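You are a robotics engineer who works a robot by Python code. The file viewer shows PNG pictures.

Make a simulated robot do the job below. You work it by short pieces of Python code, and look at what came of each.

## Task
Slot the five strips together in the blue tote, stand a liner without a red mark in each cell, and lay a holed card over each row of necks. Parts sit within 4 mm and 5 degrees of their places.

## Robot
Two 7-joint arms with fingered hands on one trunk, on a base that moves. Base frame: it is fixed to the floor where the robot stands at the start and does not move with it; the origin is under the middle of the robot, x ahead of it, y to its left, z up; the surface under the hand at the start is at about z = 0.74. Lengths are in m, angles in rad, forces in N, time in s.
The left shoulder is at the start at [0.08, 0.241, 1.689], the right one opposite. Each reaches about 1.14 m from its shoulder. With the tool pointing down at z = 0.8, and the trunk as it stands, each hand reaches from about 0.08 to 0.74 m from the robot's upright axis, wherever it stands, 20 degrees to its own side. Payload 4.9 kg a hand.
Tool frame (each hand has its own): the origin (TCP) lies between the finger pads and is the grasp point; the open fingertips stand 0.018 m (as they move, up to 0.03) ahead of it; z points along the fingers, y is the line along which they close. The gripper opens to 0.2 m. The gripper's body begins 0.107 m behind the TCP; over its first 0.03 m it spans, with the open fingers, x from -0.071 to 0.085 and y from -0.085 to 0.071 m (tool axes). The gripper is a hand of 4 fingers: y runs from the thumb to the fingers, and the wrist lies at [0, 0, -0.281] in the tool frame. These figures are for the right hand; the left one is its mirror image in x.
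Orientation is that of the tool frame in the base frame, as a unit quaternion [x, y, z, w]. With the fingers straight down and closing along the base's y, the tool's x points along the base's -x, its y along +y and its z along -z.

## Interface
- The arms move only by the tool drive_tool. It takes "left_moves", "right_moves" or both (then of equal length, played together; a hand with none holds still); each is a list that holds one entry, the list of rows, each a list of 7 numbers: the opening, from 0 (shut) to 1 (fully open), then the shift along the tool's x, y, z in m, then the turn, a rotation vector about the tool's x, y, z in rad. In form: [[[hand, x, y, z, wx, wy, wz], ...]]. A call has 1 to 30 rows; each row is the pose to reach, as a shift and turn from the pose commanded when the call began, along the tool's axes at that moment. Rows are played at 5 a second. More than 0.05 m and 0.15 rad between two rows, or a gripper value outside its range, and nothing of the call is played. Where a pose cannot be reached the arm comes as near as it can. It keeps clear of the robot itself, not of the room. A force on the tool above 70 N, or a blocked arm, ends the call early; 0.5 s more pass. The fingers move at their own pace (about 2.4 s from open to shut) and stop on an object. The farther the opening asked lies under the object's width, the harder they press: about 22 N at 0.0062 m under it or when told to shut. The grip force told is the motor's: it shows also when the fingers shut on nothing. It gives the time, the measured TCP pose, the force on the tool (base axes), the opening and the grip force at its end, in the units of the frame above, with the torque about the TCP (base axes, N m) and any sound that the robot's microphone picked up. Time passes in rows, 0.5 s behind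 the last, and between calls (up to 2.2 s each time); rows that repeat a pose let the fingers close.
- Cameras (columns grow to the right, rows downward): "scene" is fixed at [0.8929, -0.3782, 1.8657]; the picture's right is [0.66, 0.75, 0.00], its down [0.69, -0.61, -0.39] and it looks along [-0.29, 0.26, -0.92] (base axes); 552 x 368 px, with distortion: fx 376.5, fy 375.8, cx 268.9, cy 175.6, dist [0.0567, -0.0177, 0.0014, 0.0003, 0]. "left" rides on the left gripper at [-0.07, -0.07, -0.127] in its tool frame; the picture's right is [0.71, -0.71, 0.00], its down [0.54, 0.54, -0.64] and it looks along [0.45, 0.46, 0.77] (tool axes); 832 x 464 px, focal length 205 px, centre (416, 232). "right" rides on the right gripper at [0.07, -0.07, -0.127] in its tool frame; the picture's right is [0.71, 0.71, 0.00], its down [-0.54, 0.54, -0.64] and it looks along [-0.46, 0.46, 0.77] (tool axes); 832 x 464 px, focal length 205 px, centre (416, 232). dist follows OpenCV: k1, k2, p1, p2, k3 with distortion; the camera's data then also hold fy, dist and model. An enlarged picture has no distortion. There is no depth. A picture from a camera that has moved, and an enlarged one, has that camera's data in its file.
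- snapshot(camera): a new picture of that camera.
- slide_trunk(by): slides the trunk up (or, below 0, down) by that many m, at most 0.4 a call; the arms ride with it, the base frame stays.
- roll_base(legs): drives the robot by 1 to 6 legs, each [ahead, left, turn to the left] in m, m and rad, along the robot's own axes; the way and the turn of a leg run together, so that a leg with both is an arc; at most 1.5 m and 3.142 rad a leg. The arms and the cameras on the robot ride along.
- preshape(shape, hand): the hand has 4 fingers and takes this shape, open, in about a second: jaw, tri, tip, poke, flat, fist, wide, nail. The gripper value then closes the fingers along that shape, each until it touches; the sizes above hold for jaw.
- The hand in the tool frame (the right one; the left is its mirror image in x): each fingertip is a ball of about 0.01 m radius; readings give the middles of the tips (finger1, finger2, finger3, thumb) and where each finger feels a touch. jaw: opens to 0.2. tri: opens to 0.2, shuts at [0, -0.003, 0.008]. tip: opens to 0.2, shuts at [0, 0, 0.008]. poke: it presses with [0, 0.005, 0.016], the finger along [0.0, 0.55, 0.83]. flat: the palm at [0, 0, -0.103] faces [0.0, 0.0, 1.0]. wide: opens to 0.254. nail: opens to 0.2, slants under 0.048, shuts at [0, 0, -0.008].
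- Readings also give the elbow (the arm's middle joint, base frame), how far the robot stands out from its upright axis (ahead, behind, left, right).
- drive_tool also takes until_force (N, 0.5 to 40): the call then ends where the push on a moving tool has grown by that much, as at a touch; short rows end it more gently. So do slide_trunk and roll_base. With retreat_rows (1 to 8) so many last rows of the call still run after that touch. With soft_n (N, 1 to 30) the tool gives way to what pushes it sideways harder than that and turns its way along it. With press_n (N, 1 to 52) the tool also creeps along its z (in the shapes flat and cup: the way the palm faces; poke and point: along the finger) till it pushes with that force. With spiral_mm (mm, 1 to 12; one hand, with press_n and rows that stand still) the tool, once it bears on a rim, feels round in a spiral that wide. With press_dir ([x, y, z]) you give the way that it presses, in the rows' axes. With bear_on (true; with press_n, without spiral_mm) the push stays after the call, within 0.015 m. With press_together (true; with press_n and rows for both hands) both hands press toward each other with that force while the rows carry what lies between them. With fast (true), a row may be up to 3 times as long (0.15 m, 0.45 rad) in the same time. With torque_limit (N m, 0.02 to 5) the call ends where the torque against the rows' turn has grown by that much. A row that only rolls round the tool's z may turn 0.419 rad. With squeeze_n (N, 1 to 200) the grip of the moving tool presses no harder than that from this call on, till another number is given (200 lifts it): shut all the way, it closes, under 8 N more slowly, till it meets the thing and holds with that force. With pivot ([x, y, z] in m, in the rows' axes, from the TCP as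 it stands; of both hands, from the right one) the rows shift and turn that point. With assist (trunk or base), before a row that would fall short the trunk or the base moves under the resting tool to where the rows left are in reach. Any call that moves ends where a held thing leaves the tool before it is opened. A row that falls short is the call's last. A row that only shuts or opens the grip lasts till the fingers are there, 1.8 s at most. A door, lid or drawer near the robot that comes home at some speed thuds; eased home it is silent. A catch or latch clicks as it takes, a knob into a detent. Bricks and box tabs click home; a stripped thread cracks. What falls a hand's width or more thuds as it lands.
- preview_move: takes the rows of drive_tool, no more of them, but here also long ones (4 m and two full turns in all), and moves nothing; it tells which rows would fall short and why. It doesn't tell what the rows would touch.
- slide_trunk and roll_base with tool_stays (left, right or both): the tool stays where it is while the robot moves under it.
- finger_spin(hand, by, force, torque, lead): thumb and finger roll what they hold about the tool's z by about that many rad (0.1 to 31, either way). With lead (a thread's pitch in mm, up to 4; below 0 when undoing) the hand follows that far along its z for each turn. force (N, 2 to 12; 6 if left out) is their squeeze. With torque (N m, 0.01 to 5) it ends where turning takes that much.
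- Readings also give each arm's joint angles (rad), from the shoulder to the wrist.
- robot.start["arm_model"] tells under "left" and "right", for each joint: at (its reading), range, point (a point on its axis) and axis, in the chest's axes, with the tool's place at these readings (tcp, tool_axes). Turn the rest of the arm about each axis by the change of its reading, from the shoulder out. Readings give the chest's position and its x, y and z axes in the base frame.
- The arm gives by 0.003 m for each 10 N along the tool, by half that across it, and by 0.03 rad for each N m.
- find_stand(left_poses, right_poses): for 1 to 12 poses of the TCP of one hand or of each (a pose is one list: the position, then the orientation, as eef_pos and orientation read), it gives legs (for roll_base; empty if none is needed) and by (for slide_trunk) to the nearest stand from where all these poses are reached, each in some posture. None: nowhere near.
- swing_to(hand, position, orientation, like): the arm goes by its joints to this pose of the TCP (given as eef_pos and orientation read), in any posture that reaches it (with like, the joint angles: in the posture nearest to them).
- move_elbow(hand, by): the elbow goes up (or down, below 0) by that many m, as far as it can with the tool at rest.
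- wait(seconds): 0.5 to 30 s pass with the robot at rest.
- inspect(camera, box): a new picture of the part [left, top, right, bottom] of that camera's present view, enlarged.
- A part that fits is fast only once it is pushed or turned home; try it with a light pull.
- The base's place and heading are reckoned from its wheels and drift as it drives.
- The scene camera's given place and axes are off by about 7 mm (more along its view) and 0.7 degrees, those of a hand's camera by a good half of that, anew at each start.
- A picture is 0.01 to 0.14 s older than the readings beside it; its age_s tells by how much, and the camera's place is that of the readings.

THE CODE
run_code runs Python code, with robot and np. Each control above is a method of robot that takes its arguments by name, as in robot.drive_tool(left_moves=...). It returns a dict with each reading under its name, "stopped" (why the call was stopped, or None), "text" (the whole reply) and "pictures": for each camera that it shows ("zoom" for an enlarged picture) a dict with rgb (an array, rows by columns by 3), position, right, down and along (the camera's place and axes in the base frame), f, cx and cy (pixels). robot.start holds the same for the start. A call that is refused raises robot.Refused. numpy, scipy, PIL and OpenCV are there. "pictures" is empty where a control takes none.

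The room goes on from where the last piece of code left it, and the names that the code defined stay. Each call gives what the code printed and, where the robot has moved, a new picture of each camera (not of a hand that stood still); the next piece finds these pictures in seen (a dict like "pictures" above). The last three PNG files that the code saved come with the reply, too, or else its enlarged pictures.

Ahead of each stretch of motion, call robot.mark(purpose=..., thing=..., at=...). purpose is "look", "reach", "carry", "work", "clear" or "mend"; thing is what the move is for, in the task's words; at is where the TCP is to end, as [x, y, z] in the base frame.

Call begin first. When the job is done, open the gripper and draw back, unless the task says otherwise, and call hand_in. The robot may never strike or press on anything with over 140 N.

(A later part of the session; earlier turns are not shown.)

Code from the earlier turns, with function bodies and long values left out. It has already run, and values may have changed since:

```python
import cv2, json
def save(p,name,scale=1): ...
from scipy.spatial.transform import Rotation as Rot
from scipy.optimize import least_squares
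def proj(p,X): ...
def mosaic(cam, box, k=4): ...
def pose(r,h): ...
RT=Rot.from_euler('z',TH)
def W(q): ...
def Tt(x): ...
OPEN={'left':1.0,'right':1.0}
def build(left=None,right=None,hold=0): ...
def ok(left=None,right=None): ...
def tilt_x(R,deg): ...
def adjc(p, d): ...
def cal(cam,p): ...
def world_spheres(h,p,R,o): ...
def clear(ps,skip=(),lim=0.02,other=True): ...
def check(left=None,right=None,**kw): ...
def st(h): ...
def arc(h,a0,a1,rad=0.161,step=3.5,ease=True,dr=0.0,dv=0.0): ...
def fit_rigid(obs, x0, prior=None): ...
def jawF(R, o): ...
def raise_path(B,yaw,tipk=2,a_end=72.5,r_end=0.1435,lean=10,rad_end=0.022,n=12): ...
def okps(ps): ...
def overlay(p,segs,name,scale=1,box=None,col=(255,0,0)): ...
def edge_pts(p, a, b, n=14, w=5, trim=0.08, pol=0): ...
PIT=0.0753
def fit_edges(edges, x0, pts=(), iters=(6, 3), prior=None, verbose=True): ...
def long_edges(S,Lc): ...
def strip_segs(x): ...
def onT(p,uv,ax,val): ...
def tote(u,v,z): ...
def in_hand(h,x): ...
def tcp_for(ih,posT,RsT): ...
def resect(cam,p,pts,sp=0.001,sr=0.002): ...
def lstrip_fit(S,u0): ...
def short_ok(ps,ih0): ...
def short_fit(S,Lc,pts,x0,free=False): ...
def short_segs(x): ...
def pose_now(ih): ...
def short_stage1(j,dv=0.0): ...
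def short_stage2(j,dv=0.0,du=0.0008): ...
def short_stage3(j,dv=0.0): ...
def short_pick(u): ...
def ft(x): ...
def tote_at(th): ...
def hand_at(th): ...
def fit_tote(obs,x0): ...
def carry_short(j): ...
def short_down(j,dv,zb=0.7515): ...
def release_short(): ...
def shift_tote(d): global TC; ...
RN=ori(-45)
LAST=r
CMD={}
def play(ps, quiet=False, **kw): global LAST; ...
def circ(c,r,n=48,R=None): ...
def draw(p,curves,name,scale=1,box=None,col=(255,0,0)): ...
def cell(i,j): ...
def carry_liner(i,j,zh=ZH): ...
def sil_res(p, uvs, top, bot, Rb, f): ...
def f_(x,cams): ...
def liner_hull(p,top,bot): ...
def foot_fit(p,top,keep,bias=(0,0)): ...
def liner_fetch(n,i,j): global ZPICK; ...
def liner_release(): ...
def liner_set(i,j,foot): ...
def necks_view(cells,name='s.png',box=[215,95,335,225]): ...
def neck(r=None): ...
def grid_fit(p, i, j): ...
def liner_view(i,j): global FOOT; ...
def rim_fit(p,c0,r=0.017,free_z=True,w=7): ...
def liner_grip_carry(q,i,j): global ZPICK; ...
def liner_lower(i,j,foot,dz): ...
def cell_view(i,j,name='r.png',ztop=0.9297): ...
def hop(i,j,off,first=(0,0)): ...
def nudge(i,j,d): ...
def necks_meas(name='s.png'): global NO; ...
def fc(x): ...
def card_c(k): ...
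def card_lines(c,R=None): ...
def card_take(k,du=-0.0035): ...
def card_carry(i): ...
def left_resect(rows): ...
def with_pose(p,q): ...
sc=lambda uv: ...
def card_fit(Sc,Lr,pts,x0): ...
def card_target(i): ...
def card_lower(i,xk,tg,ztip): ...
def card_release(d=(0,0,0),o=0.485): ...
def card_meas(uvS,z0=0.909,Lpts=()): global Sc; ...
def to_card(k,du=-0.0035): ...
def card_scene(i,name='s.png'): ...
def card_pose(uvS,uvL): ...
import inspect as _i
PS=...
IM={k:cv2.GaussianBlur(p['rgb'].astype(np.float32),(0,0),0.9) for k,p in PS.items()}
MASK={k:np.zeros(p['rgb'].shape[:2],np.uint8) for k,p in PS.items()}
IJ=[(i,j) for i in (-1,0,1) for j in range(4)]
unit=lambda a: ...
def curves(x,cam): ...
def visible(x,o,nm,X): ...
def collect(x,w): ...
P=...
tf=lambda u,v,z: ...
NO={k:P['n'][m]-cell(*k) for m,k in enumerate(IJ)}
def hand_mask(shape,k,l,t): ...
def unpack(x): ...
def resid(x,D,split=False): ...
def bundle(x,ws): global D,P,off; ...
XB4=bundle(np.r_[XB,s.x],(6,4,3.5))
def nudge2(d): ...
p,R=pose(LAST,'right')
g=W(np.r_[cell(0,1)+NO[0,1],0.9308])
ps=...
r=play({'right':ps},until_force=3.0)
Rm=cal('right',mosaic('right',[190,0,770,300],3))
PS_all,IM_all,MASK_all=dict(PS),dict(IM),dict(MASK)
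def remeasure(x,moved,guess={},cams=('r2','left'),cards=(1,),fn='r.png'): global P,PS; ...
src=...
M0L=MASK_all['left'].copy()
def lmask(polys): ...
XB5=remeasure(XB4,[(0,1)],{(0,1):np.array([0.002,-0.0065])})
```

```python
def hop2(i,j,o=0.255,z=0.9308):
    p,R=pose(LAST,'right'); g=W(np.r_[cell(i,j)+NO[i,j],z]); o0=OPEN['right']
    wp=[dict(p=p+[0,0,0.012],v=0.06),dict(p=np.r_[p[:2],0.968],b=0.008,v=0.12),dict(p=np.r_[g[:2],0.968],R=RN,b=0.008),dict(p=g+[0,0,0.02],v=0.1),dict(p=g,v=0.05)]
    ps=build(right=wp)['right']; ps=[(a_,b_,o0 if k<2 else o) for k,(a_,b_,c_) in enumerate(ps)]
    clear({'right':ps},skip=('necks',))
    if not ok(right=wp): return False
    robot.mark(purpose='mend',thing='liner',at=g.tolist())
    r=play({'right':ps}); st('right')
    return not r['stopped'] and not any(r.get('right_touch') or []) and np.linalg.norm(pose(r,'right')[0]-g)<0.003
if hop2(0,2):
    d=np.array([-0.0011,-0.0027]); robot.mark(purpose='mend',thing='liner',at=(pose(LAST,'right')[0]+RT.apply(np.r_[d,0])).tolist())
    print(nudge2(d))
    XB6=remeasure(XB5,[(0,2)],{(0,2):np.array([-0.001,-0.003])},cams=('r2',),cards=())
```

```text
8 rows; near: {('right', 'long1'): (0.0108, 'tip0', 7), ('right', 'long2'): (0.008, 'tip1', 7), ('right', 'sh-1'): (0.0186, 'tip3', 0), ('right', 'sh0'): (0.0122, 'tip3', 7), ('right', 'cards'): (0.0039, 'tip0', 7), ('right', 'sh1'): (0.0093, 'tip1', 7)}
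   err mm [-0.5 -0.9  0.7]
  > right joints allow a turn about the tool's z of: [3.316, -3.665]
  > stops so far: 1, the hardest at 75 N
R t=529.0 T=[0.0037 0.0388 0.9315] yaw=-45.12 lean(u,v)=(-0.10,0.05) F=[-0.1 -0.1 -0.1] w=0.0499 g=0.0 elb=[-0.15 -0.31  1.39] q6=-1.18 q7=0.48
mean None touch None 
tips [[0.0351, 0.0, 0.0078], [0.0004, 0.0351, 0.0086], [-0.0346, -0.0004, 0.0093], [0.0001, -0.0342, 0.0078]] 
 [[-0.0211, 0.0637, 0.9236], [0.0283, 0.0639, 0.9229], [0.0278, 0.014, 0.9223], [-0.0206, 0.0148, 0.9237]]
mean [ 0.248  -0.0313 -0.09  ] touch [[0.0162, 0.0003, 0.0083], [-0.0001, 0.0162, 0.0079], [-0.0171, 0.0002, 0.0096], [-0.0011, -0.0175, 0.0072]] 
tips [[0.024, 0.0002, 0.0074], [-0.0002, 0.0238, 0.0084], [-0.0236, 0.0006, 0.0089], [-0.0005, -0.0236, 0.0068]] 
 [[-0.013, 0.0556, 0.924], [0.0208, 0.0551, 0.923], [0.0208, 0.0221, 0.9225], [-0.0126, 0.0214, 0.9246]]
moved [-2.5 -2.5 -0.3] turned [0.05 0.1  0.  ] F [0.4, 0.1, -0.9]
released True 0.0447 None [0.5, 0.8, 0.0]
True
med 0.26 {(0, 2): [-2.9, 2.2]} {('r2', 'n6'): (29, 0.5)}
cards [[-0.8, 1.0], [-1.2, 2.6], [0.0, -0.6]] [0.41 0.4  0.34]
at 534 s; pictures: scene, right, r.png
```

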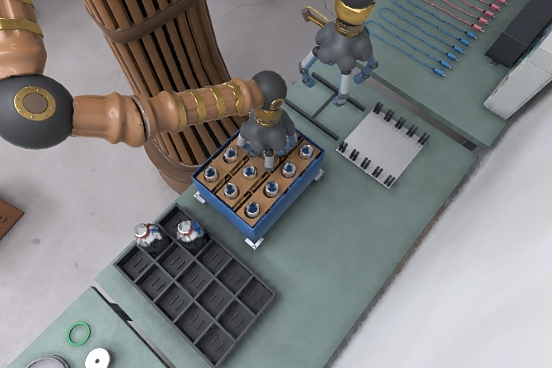

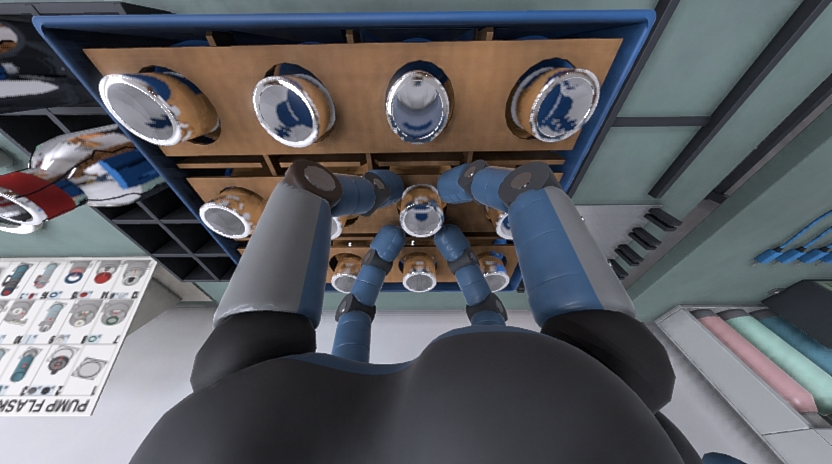

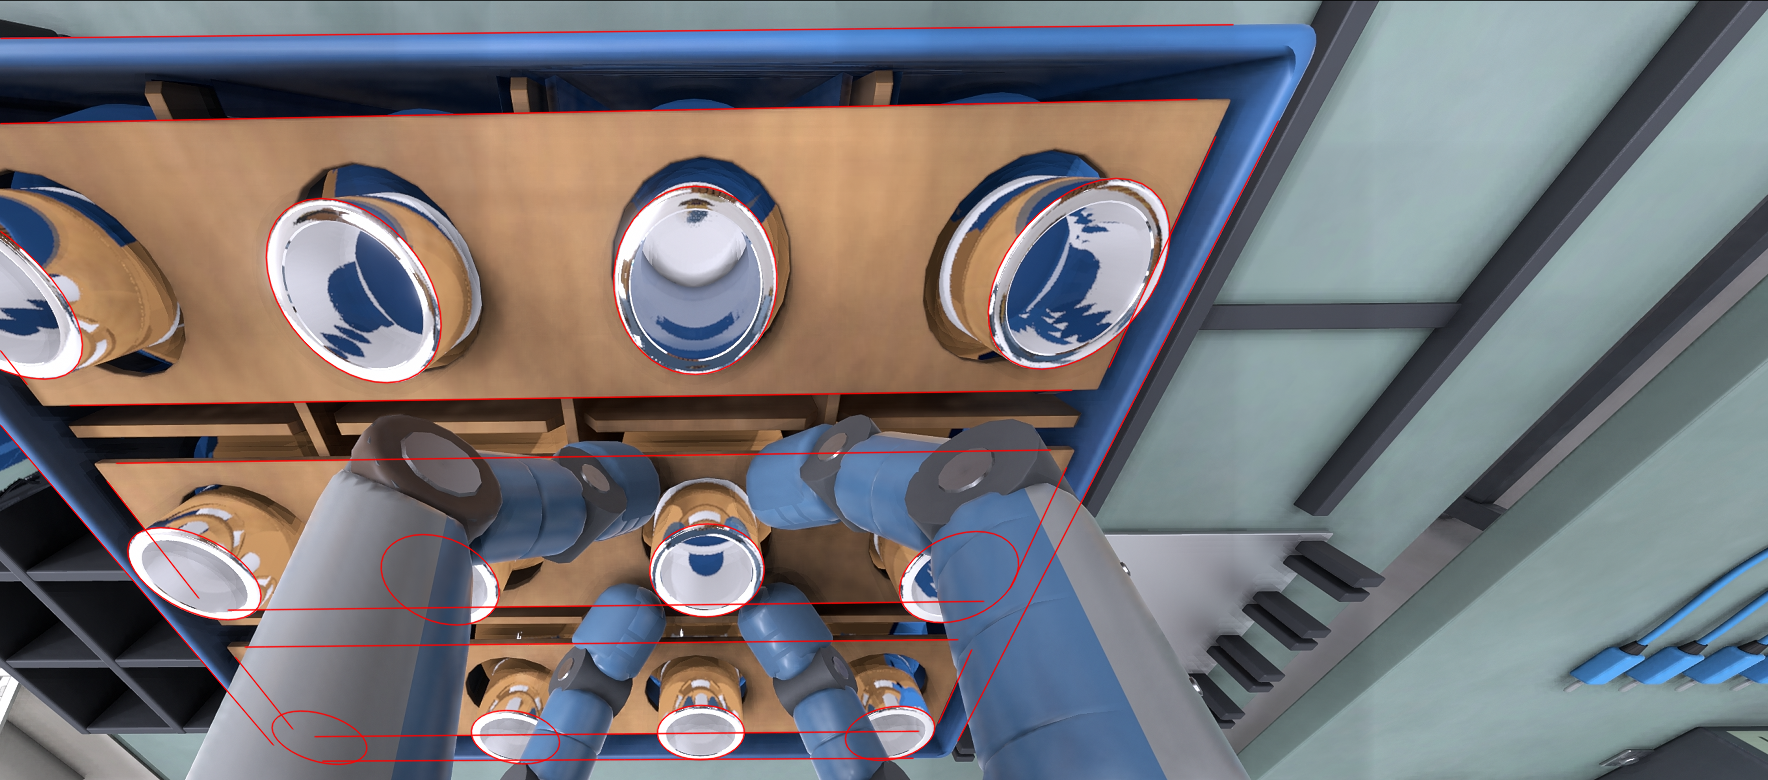

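```python
def nudge3(k,aim=(0,0),bias=(0.0011,0)):
    p,R=pose(LAST,'right'); Rc_=CMD['right']; c=W(np.r_[cell(*k)+NO[k]+[0,-0.001],p[2]]); c=c if np.linalg.norm(c-p)>0.001 else p
    d=np.array(aim)-NO[k]+bias; D=RT.apply(np.r_[d,0]); robot.mark(purpose='mend',thing='liner',at=(c+D).tolist())
    r=play({'right':([(c,Rc_,OPEN['right'])] if c is not p else [])+[(c,Rc_,0.0)]*4},quiet=True,squeeze_n=8)
    if r['right_grip_force']<6: r=play({'right':[(pose(r,'right')[0],CMD['right'],0.0)]},quiet=True)
    st('right')
    if not all(r.get('right_touch') or [None]): print('grip?',r.get('right_touch')); return False
    p0,R0=pose(r,'right'); Rc_=CMD['right']; print('from',Tt(p0).round(4),'d',(d*1000).round(1))
    r=play({'right':[(p0+[0,0,0.0035],Rc_,0.0),(p0+D*0.6+[0,0,0.0042],Rc_,0.0),(p0+D+[0,0,0.0036],Rc_,0.0),(p0+D+[0,0,0.0026],Rc_,0.0)]},quiet=True)
    print('lifted',np.round(RT.inv().apply(pose(r,'right')[0]-p0)*1000,1),r['right_ft_force']); Rc_=CMD['right']; z=pose(r,'right')[0][2]-p0[2]
    r=play({'right':[(p0+D+[0,0,max(z-0.0004,0.0015)],Rc_,0.0),(p0+D+[0,0,0.0008],Rc_,0.0),(p0+D-[0,0,0.0005],Rc_,0.0)]},quiet=True)
    print('moved',np.round(RT.inv().apply(pose(r,'right')[0]-p0)*1000,1),'turned',np.degrees(RT.inv().apply((pose(r,'right')[1]*R0.inv()).as_rotvec())).round(2),'F',r['right_ft_force'])
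    return liner_release()
g0=-NO[0,2].copy()
print(nudge3((0,2),aim=(-0.0003,0.0003)))
XB7=remeasure(XB6,[(0,2)],{(0,2):g0},cams=('r2',),cards=())
```

```text
mean [ 0.0073 -0.1017  0.17  ] touch [[0.0168, 0.001, 0.0072], [-0.0003, 0.0164, 0.0078], [-0.0163, -0.0003, 0.0086], [0.001, -0.0165, 0.0082]] 
tips [[0.0254, 0.0002, 0.008], [0.0, 0.0249, 0.0083], [-0.0237, 0.0001, 0.0082], [-0.0002, -0.0243, 0.0081]] 
 [[-0.0169, 0.056, 0.9238], [0.0186, 0.0555, 0.9235], [0.0178, 0.0212, 0.9236], [-0.0161, 0.0206, 0.9237]]
from [0.001  0.0379 0.9318] d [ 3.7 -1.9]
lifted [ 4.3 -2.   2.7] [0.1, 0.8, -2.3]
moved [ 3.3 -1.8 -1. ] turned [-0.1   0.05 -0.11] F [-0.1, -0.1, -1.0]
released True 0.0435 None [0.3, -0.4, -0.3]
True
med 0.24 {(0, 2): [0.2, -0.7]} {('r2', 'n6'): (32, 0.5)}
cards [[-0.8, 1.0], [-1.2, 2.6], [0.0, -0.6]] [0.41 0.4  0.34]
at 539 s; pictures: scene, r.png
```

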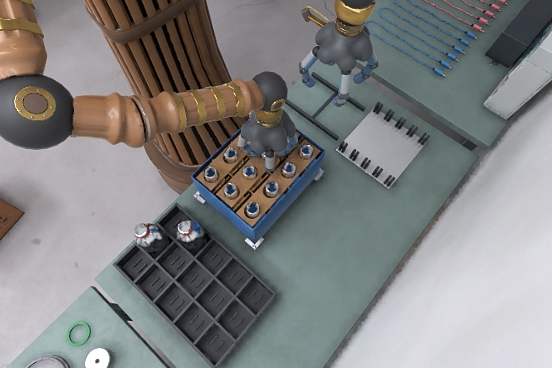

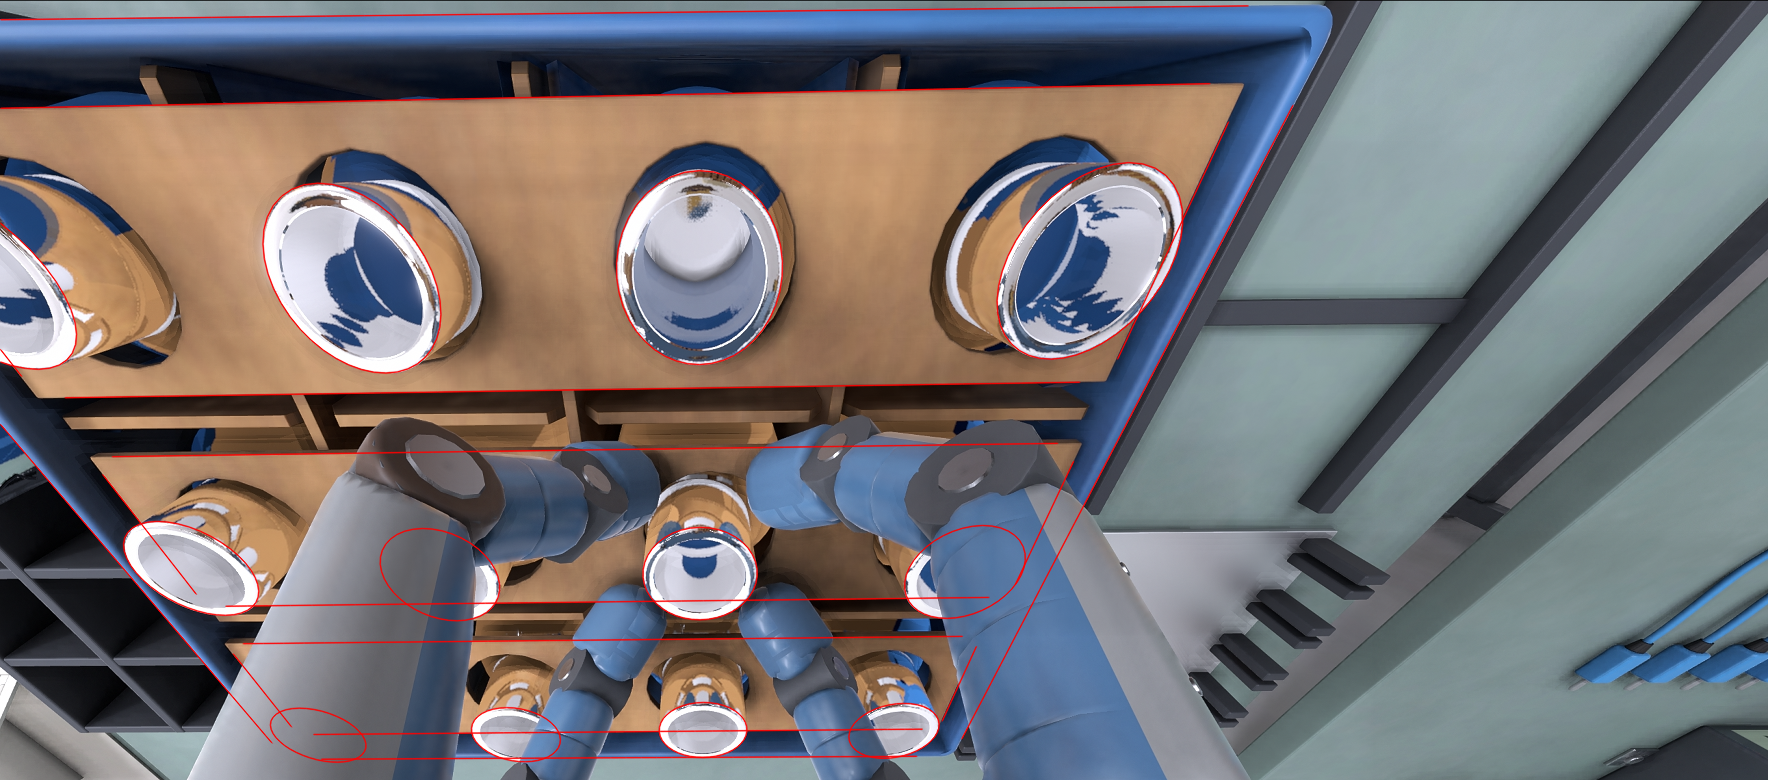

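```python
exec(_i.getsource(hop2).replace("cell(i,j)+NO[i,j],z","cell(i,j)+NO[i,j]+[0,-0.001],z"))
g0=-NO[1,1].copy()
if hop2(1,1,o=0.225):
    print(nudge3((1,1),aim=(0.0002,0.0003),bias=(0.0007,0)))
    XB8=remeasure(XB7,[(1,1)],{(1,1):g0},cams=('r2',),cards=())
```

```text
8 rows; near: {('right', 'long2'): (0.0116, 'tip3', 7), ('right', 'cards'): (0.0039, 'tip0', 7), ('right', 'toteF'): (0.0004, 'tip1', 7), ('right', 'sh0'): (0.0105, 'tip1', 7), ('right', 'sh-1'): (0.0129, 'tip3', 7)}
   err mm [-0.   0.1  2.1]
  > right joints allow a turn about the tool's z of: [3.491, -3.316]
  > stops so far: 1, the hardest at 75 N
R t=540.9 T=[ 0.0804 -0.0371  0.9329] yaw=-45.12 lean(u,v)=(-0.05,-0.10) F=[ 0.6  0.3 -0.3] w=0.0441 g=0.0 elb=[-0.16 -0.32  1.41] q6=-1.12 q7=0.22
mean None touch None 
tips [[0.0317, 0.0001, 0.008], [0.0006, 0.0317, 0.0075], [-0.0317, -0.0007, 0.0084], [-0.0001, -0.0323, 0.0082]] 
 [[0.0581, -0.0145, 0.9249], [0.1024, -0.0143, 0.9255], [0.1023, -0.06, 0.9245], [0.0576, -0.0599, 0.9246]]
mean [-0.1564 -0.1213 -0.58  ] touch [[0.0167, -0.0001, 0.0079], [-0.0005, 0.0171, 0.0092], [-0.0171, 0.0, 0.008], [0.0001, -0.0173, 0.0085]] 
tips [[0.0234, -0.0019, 0.0075], [0.0002, 0.0246, 0.0087], [-0.0249, 0.0004, 0.0091], [0.0001, -0.0235, 0.0088]] 
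 [[0.0625, -0.0219, 0.9251], [0.0976, -0.0197, 0.9239], [0.0981, -0.0545, 0.9235], [0.0635, -0.0536, 0.9238]]
from [ 0.0803 -0.0372  0.9326] d [-1.1 -2.7]
lifted [-1.4 -2.1  0.9] [0.1, 0.1, -1.7]
moved [-0.6 -3.1 -1.3] turned [-0.15 -0.05  0.15] F [-0.1, 0.3, -1.0]
released True 0.0442 None [0.4, 0.4, -0.2]
True
med 0.26 {(1, 1): [-1.0, -0.2]} {('r2', 'n9'): (17, 0.5)}
cards [[-0.8, 1.0], [-1.2, 2.6], [0.0, -0.6]] [0.41 0.4  0.34]
at 547 s; pictures: scene, right, r.png
```

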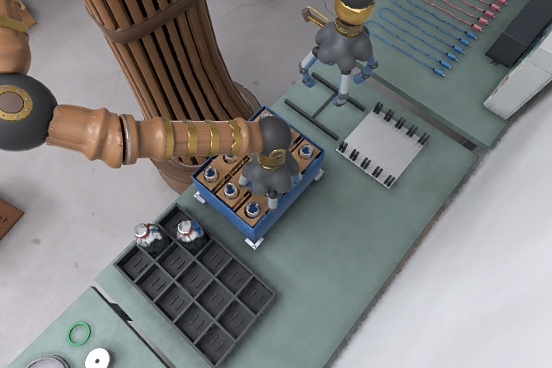

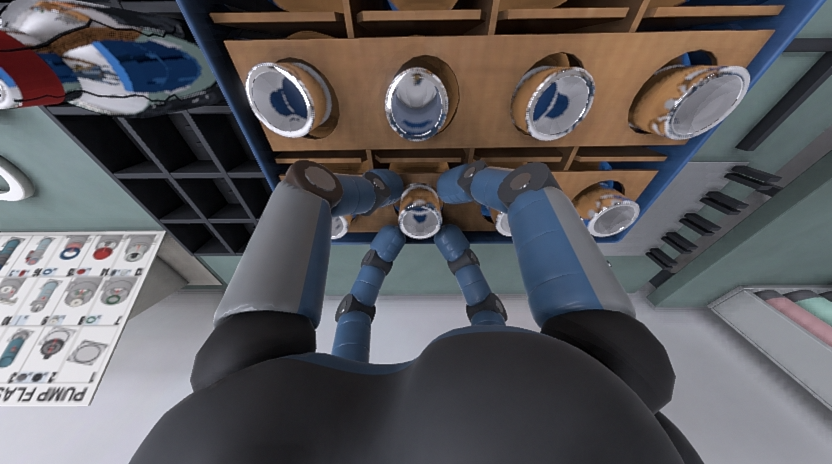

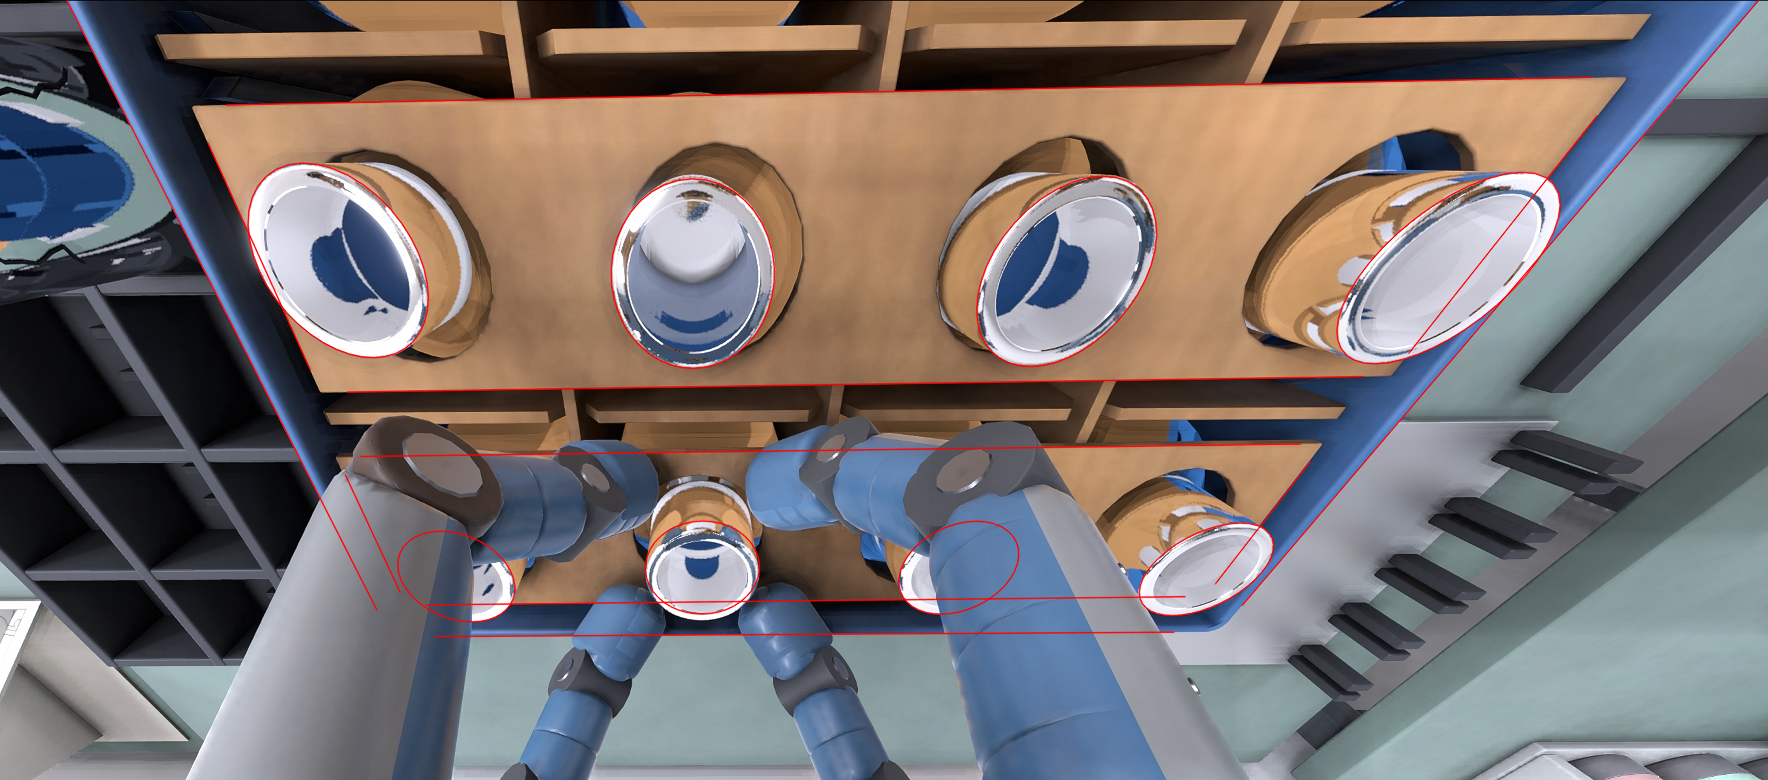

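```python
p,R=pose(LAST,'right'); e=W(np.array([0.04,-0.30,1.08])); o0=OPEN['right']
wp=[dict(p=p+[0,0,0.014],v=0.06),dict(p=np.r_[p[:2],1.0],b=0.03,v=0.15),dict(p=e,v=0.2)]
ps=build(right=wp)['right']; ps=[(a_,b_,o0 if a_[2]<0.975 else 0.5) for a_,b_,c_ in ps]
clear({'right':ps},skip=('necks',))
if ok(right=wp):
    robot.mark(purpose='clear',thing='blue tote',at=e.tolist())
    r=play({'right':ps}); st('right')
PS={'scene':cal('scene',mosaic('scene',[185,90,335,245],6)),'left':cal('left',mosaic('left',[0,0,400,240],5)),'r2':cal('right',mosaic('right',[450,0,832,240],5))}
for k in PS: IM[k]=cv2.GaussianBlur(PS[k]['rgb'].astype(np.float32),(0,0),0.9)
MASK['left']=M0L.copy()
p,o,cs=curves(XB8,'r2'); draw(p,[np.vstack([X,X[:1]]) if nm[0]=='n' else X for nm,X in cs],'r.png',scale=0.8)
```

```text
11 rows; near: {('right', 'toteF'): (0.0111, 'tip1', 0), ('right', 'cards'): (0.016, 'tip3', 0)}
   err mm [ 2.3 -2.3  0.3]
  > right joints allow a turn about the tool's z of: [3.665, -2.793]
  > stops so far: 1, the hardest at 75 N
R t=549.8 T=[ 0.0423 -0.3023  1.0803] yaw=-45.12 lean(u,v)=(-0.05,-0.10) F=[ 0.5 -0.3  0.2] w=0.0995 g=0.1 elb=[-0.3  -0.48  1.53] q6=-1.16 q7=-0.18
mean None touch None 
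tips [[0.059, 0.0, 0.0084], [-0.0005, 0.0608, 0.0087], [-0.0603, -0.0004, 0.0083], [-0.0008, -0.0595, 0.0083]] 
 [[0.0007, -0.2605, 1.0719], [0.0858, -0.2597, 1.0717], [0.0846, -0.3453, 1.072], [0.0008, -0.3448, 1.0719]]
at 550 s; pictures: scene, right, r.png
```

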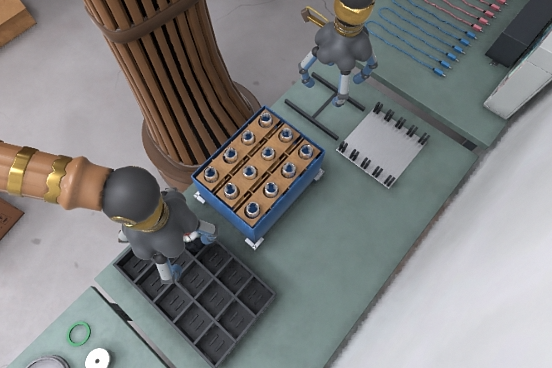

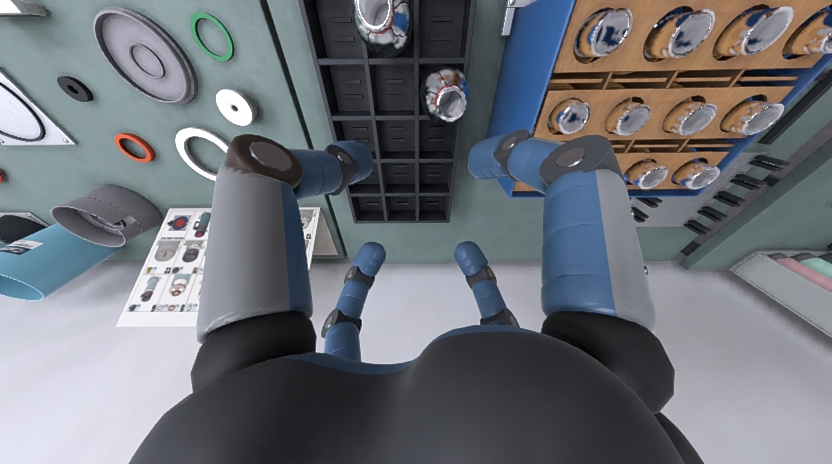

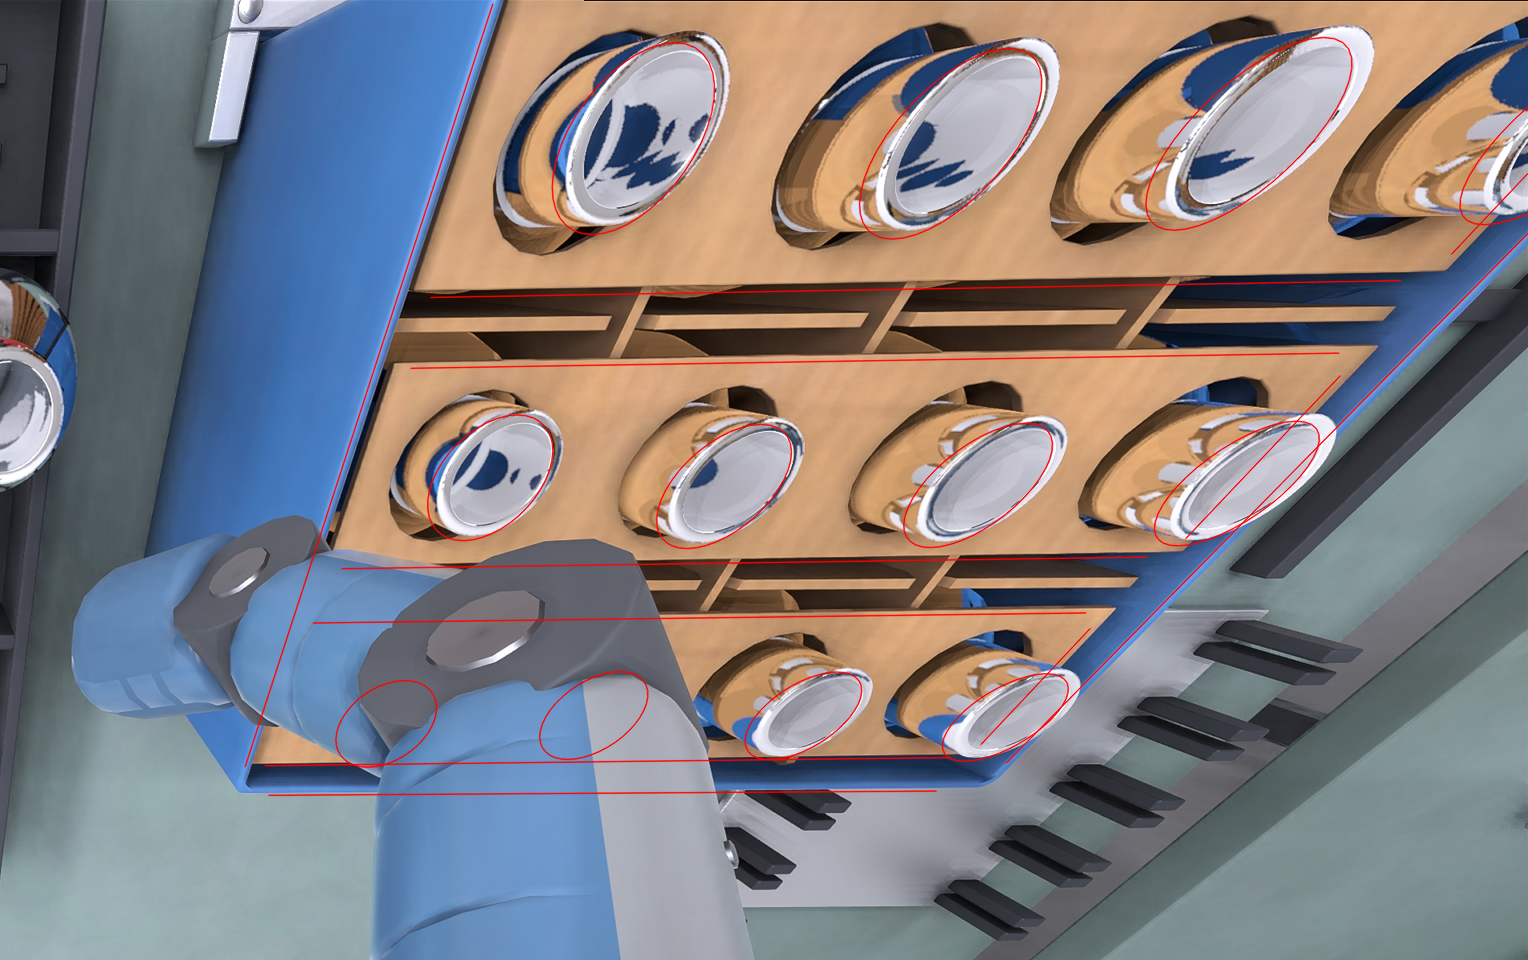

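```python
m=np.zeros(PS['r2']['rgb'].shape[:2],np.uint8)
cv2.fillPoly(m,[(np.array([(60,640),(110,560),(290,505),(340,545),(450,560),(570,530),(645,548),(720,740),(755,960),(365,960),(365,780),(240,735),(90,725)])*1.25).astype(np.int32)],1); MASK['r2']=m
obs={(-1,0):(648,128),(-1,1):(968,134),(-1,2):(1270,124),(0,0):(501,471),(0,1):(736,480),(0,2):(993,478),(0,3):(1252,476),(1,2):(815,713),(1,3):(1018,713)}
Xr=W(np.array([np.r_[cell(*k)+NO[k],0.9304] for k in obs])); uv=np.array(list(obs.values()))*1.25
s=least_squares(lambda d:np.r_[(proj(adjc(PS['r2'],d),Xr)-uv).ravel()/2,d[:3]/0.003,d[3:]/0.01],np.zeros(6),x_scale='jac'); print(s.x,s.fun.round(1))
x=XB8.copy(); x[59:65]=s.x; x[32+2*IJ.index((1,1))]+=0.0012
for w in (14,8):
    D=collect(x,w)
    def f(y): z=x.copy(); z[:6]=y; return resid(z,D)
    x[:6]=least_squares(f,x[:6],loss='soft_l1',f_scale=0.7,x_scale='jac',max_nfev=20).x
XF=bundle(x,(6,4,3.5))
Rz=Rot.from_euler('z',P['t'][2]); SL=[np.array([tf(a_*PIT/2+e,-0.148,0.9052),tf(a_*PIT/2+e,0.148,0.9052)]) for a_ in (-1,1) for e in (-0.0015,0.0015)]+[np.array([tf(-0.11,b_*PIT+e,0.9052),tf(0.11,b_*PIT+e,0.9052)]) for b_ in (-1,0,1) for e in (-0.0015,0.0015)]
for cam,fn,sc_ in (('scene','s.png',1.4),('left','l.png',0.8),('r2','r.png',0.8)):
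    p,o,cs=curves(XF,cam); draw(p,[np.vstack([X,X[:1]]) if nm[0]=='n' else X for nm,X in cs]+(SL if cam=='r2' else []),fn,scale=sc_)
```

```text
[-0.0018 -0.0008 -0.0016  0.0016  0.0011  0.0005] [-0.   0.   0.1 -0.5 -0.6 -0.5  0.   0.3  0.4  0.1 -0.2  0.6  0.7  0.6 -0.3 -0.8 -0.2  0.2 -0.6 -0.3 -0.5  0.2  0.1  0. ]
tote [ 0.0032 -0.0013 -0.0026  0.1138  0.1516  0.9132  0.002 ] card [ 0.9083  0.0289  0.1458 -0.0005] neck [0.0165 0.9303 0.0004] med 0.27
[1.5 2.9 1.6 3.  2.8 2.4 0.7 2.2 2.  1.7 0.7 1.2]
[[-1.5, -0.1], [0.1, 2.9], [-1.2, -1.0], [-1.8, 2.5], [-2.8, 0.5], [-0.2, -2.4], [0.0, -0.7], [0.2, 2.2], [1.6, 1.2], [1.7, -0.1], [-0.3, 0.6], [0.8, -0.8]]
cards [[-0.8, 0.6], [-1.2, 2.7], [-0.0, -1.0]] [0.41 0.39 0.34]
{('scene', 'w-u'): (40, -0.1, 0.3), ('scene', 'w+u'): (40, -0.1, 0.8), ('scene', 'w-v'): (38, 0.0, 1.5), ('scene', 'w+v'): (40, 0.2, 0.3), ('left', 'w+u'): (22, 0.2, 0.2), ('left', 'w-v'): (28, -0.0, 0.2), ('left', 'w+v'): (27, -0.3, 0.5), ('r2', 'w+u'): (19, 0.1, 0.1), ('r2', 'w-v'): (24, 0.1, 0.3), ('r2', 'w+v'): (20, -0.0, 0.1)}
at 550 s; pictures: s.png, l.png, r.png
```

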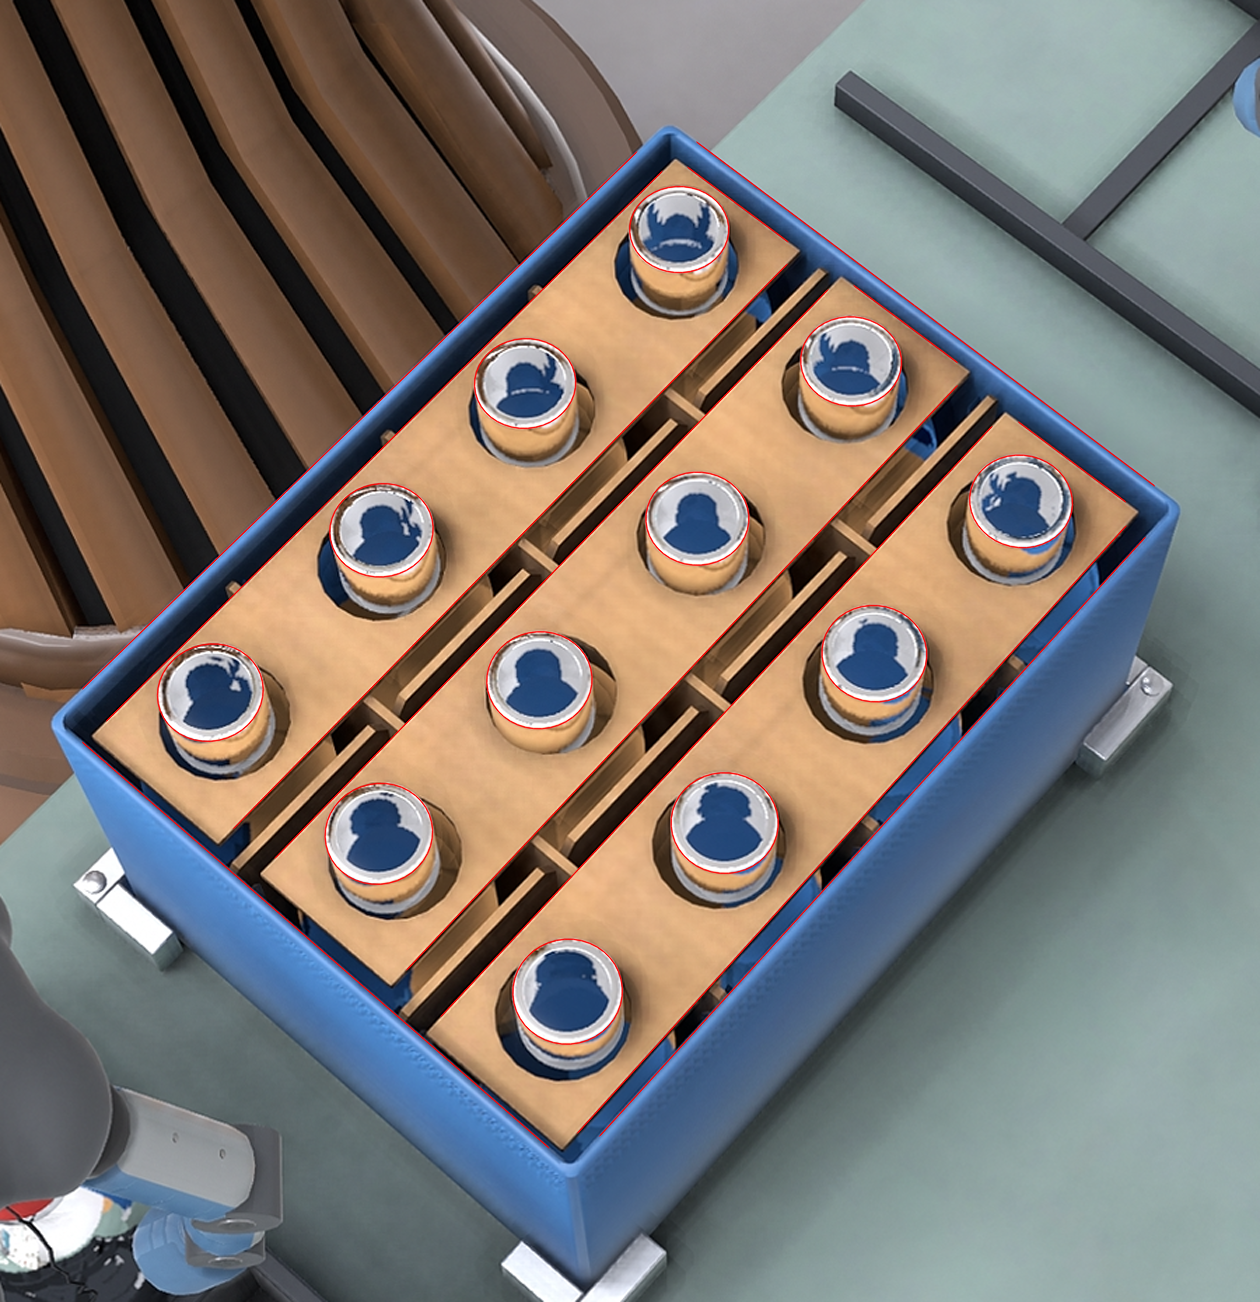

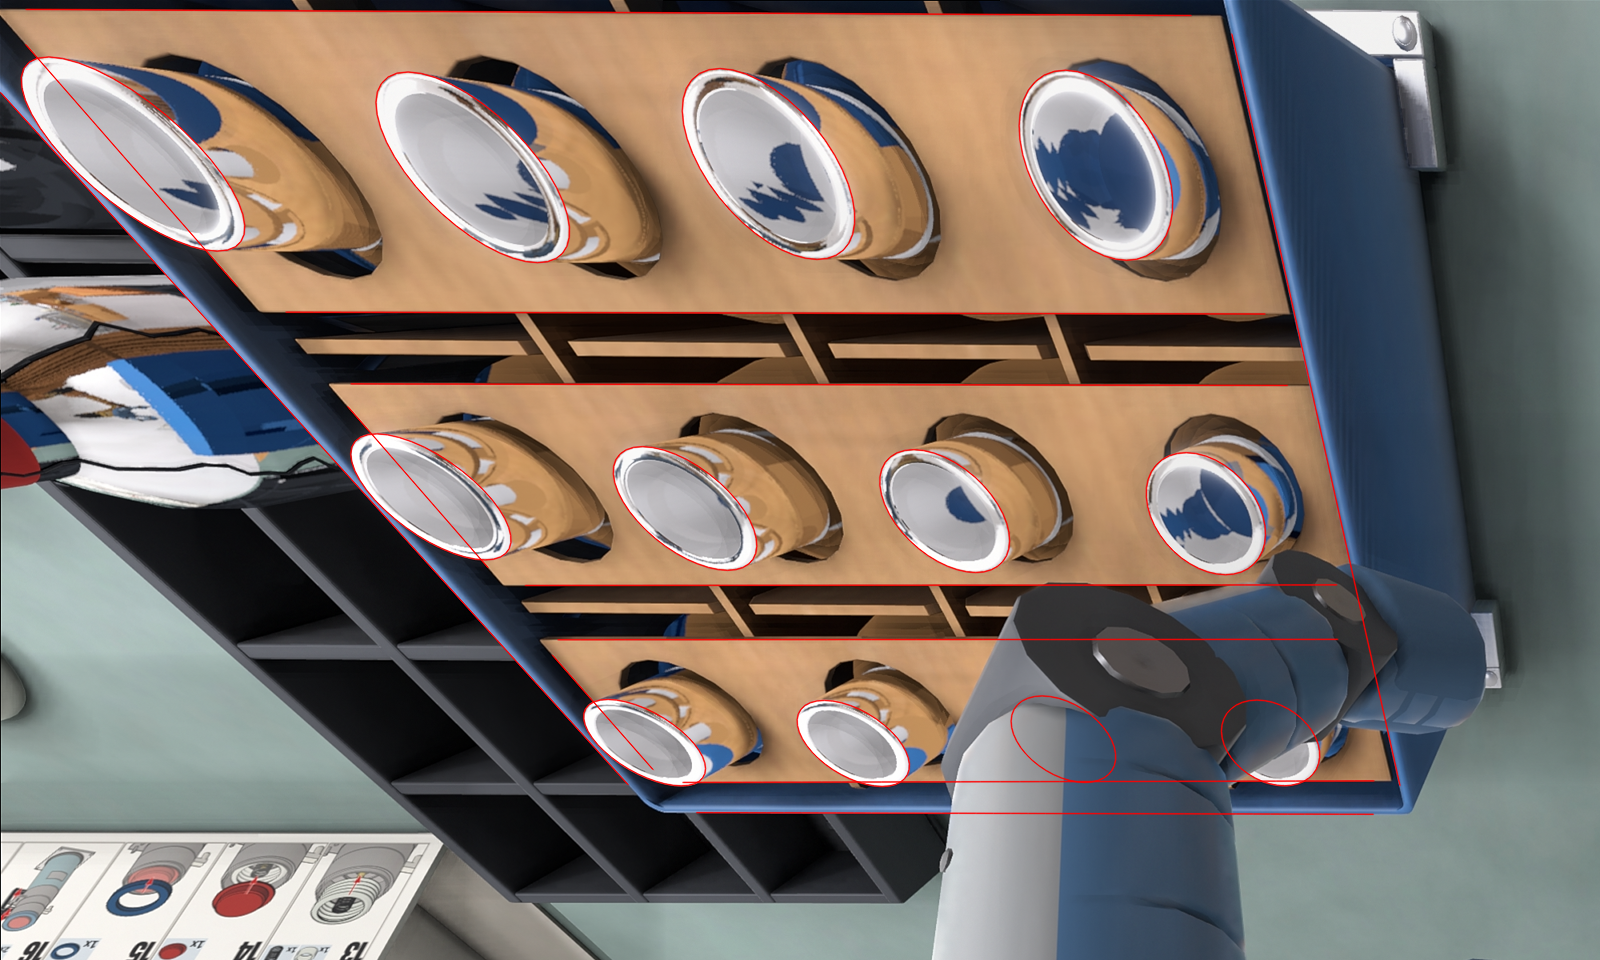

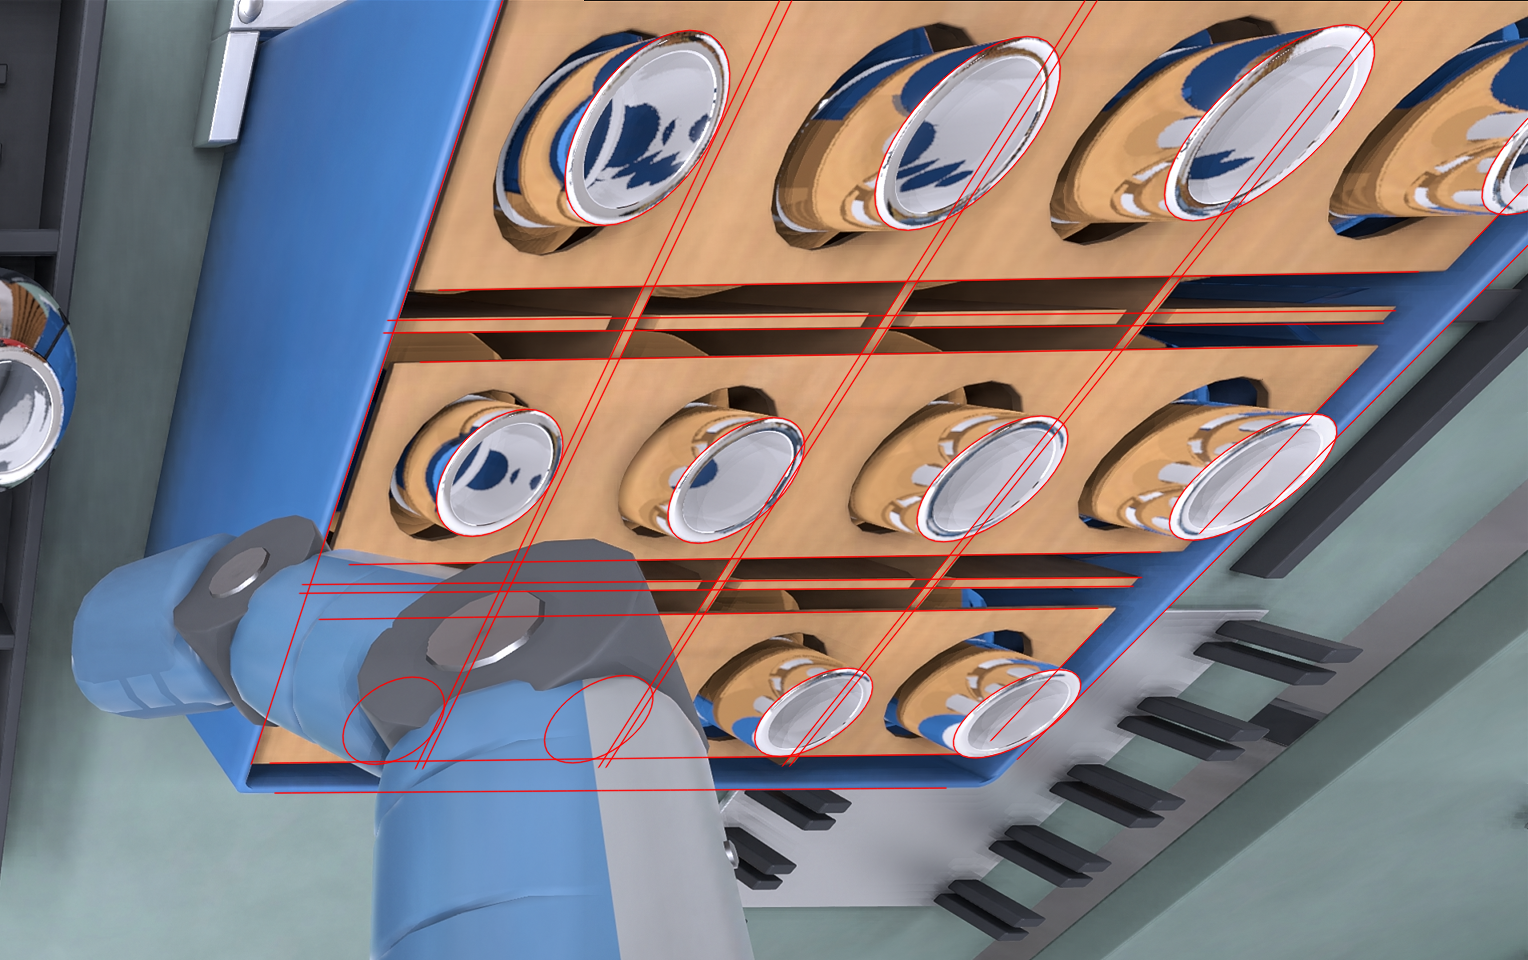

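Request:
hand_in()

```text
Handed in.
```

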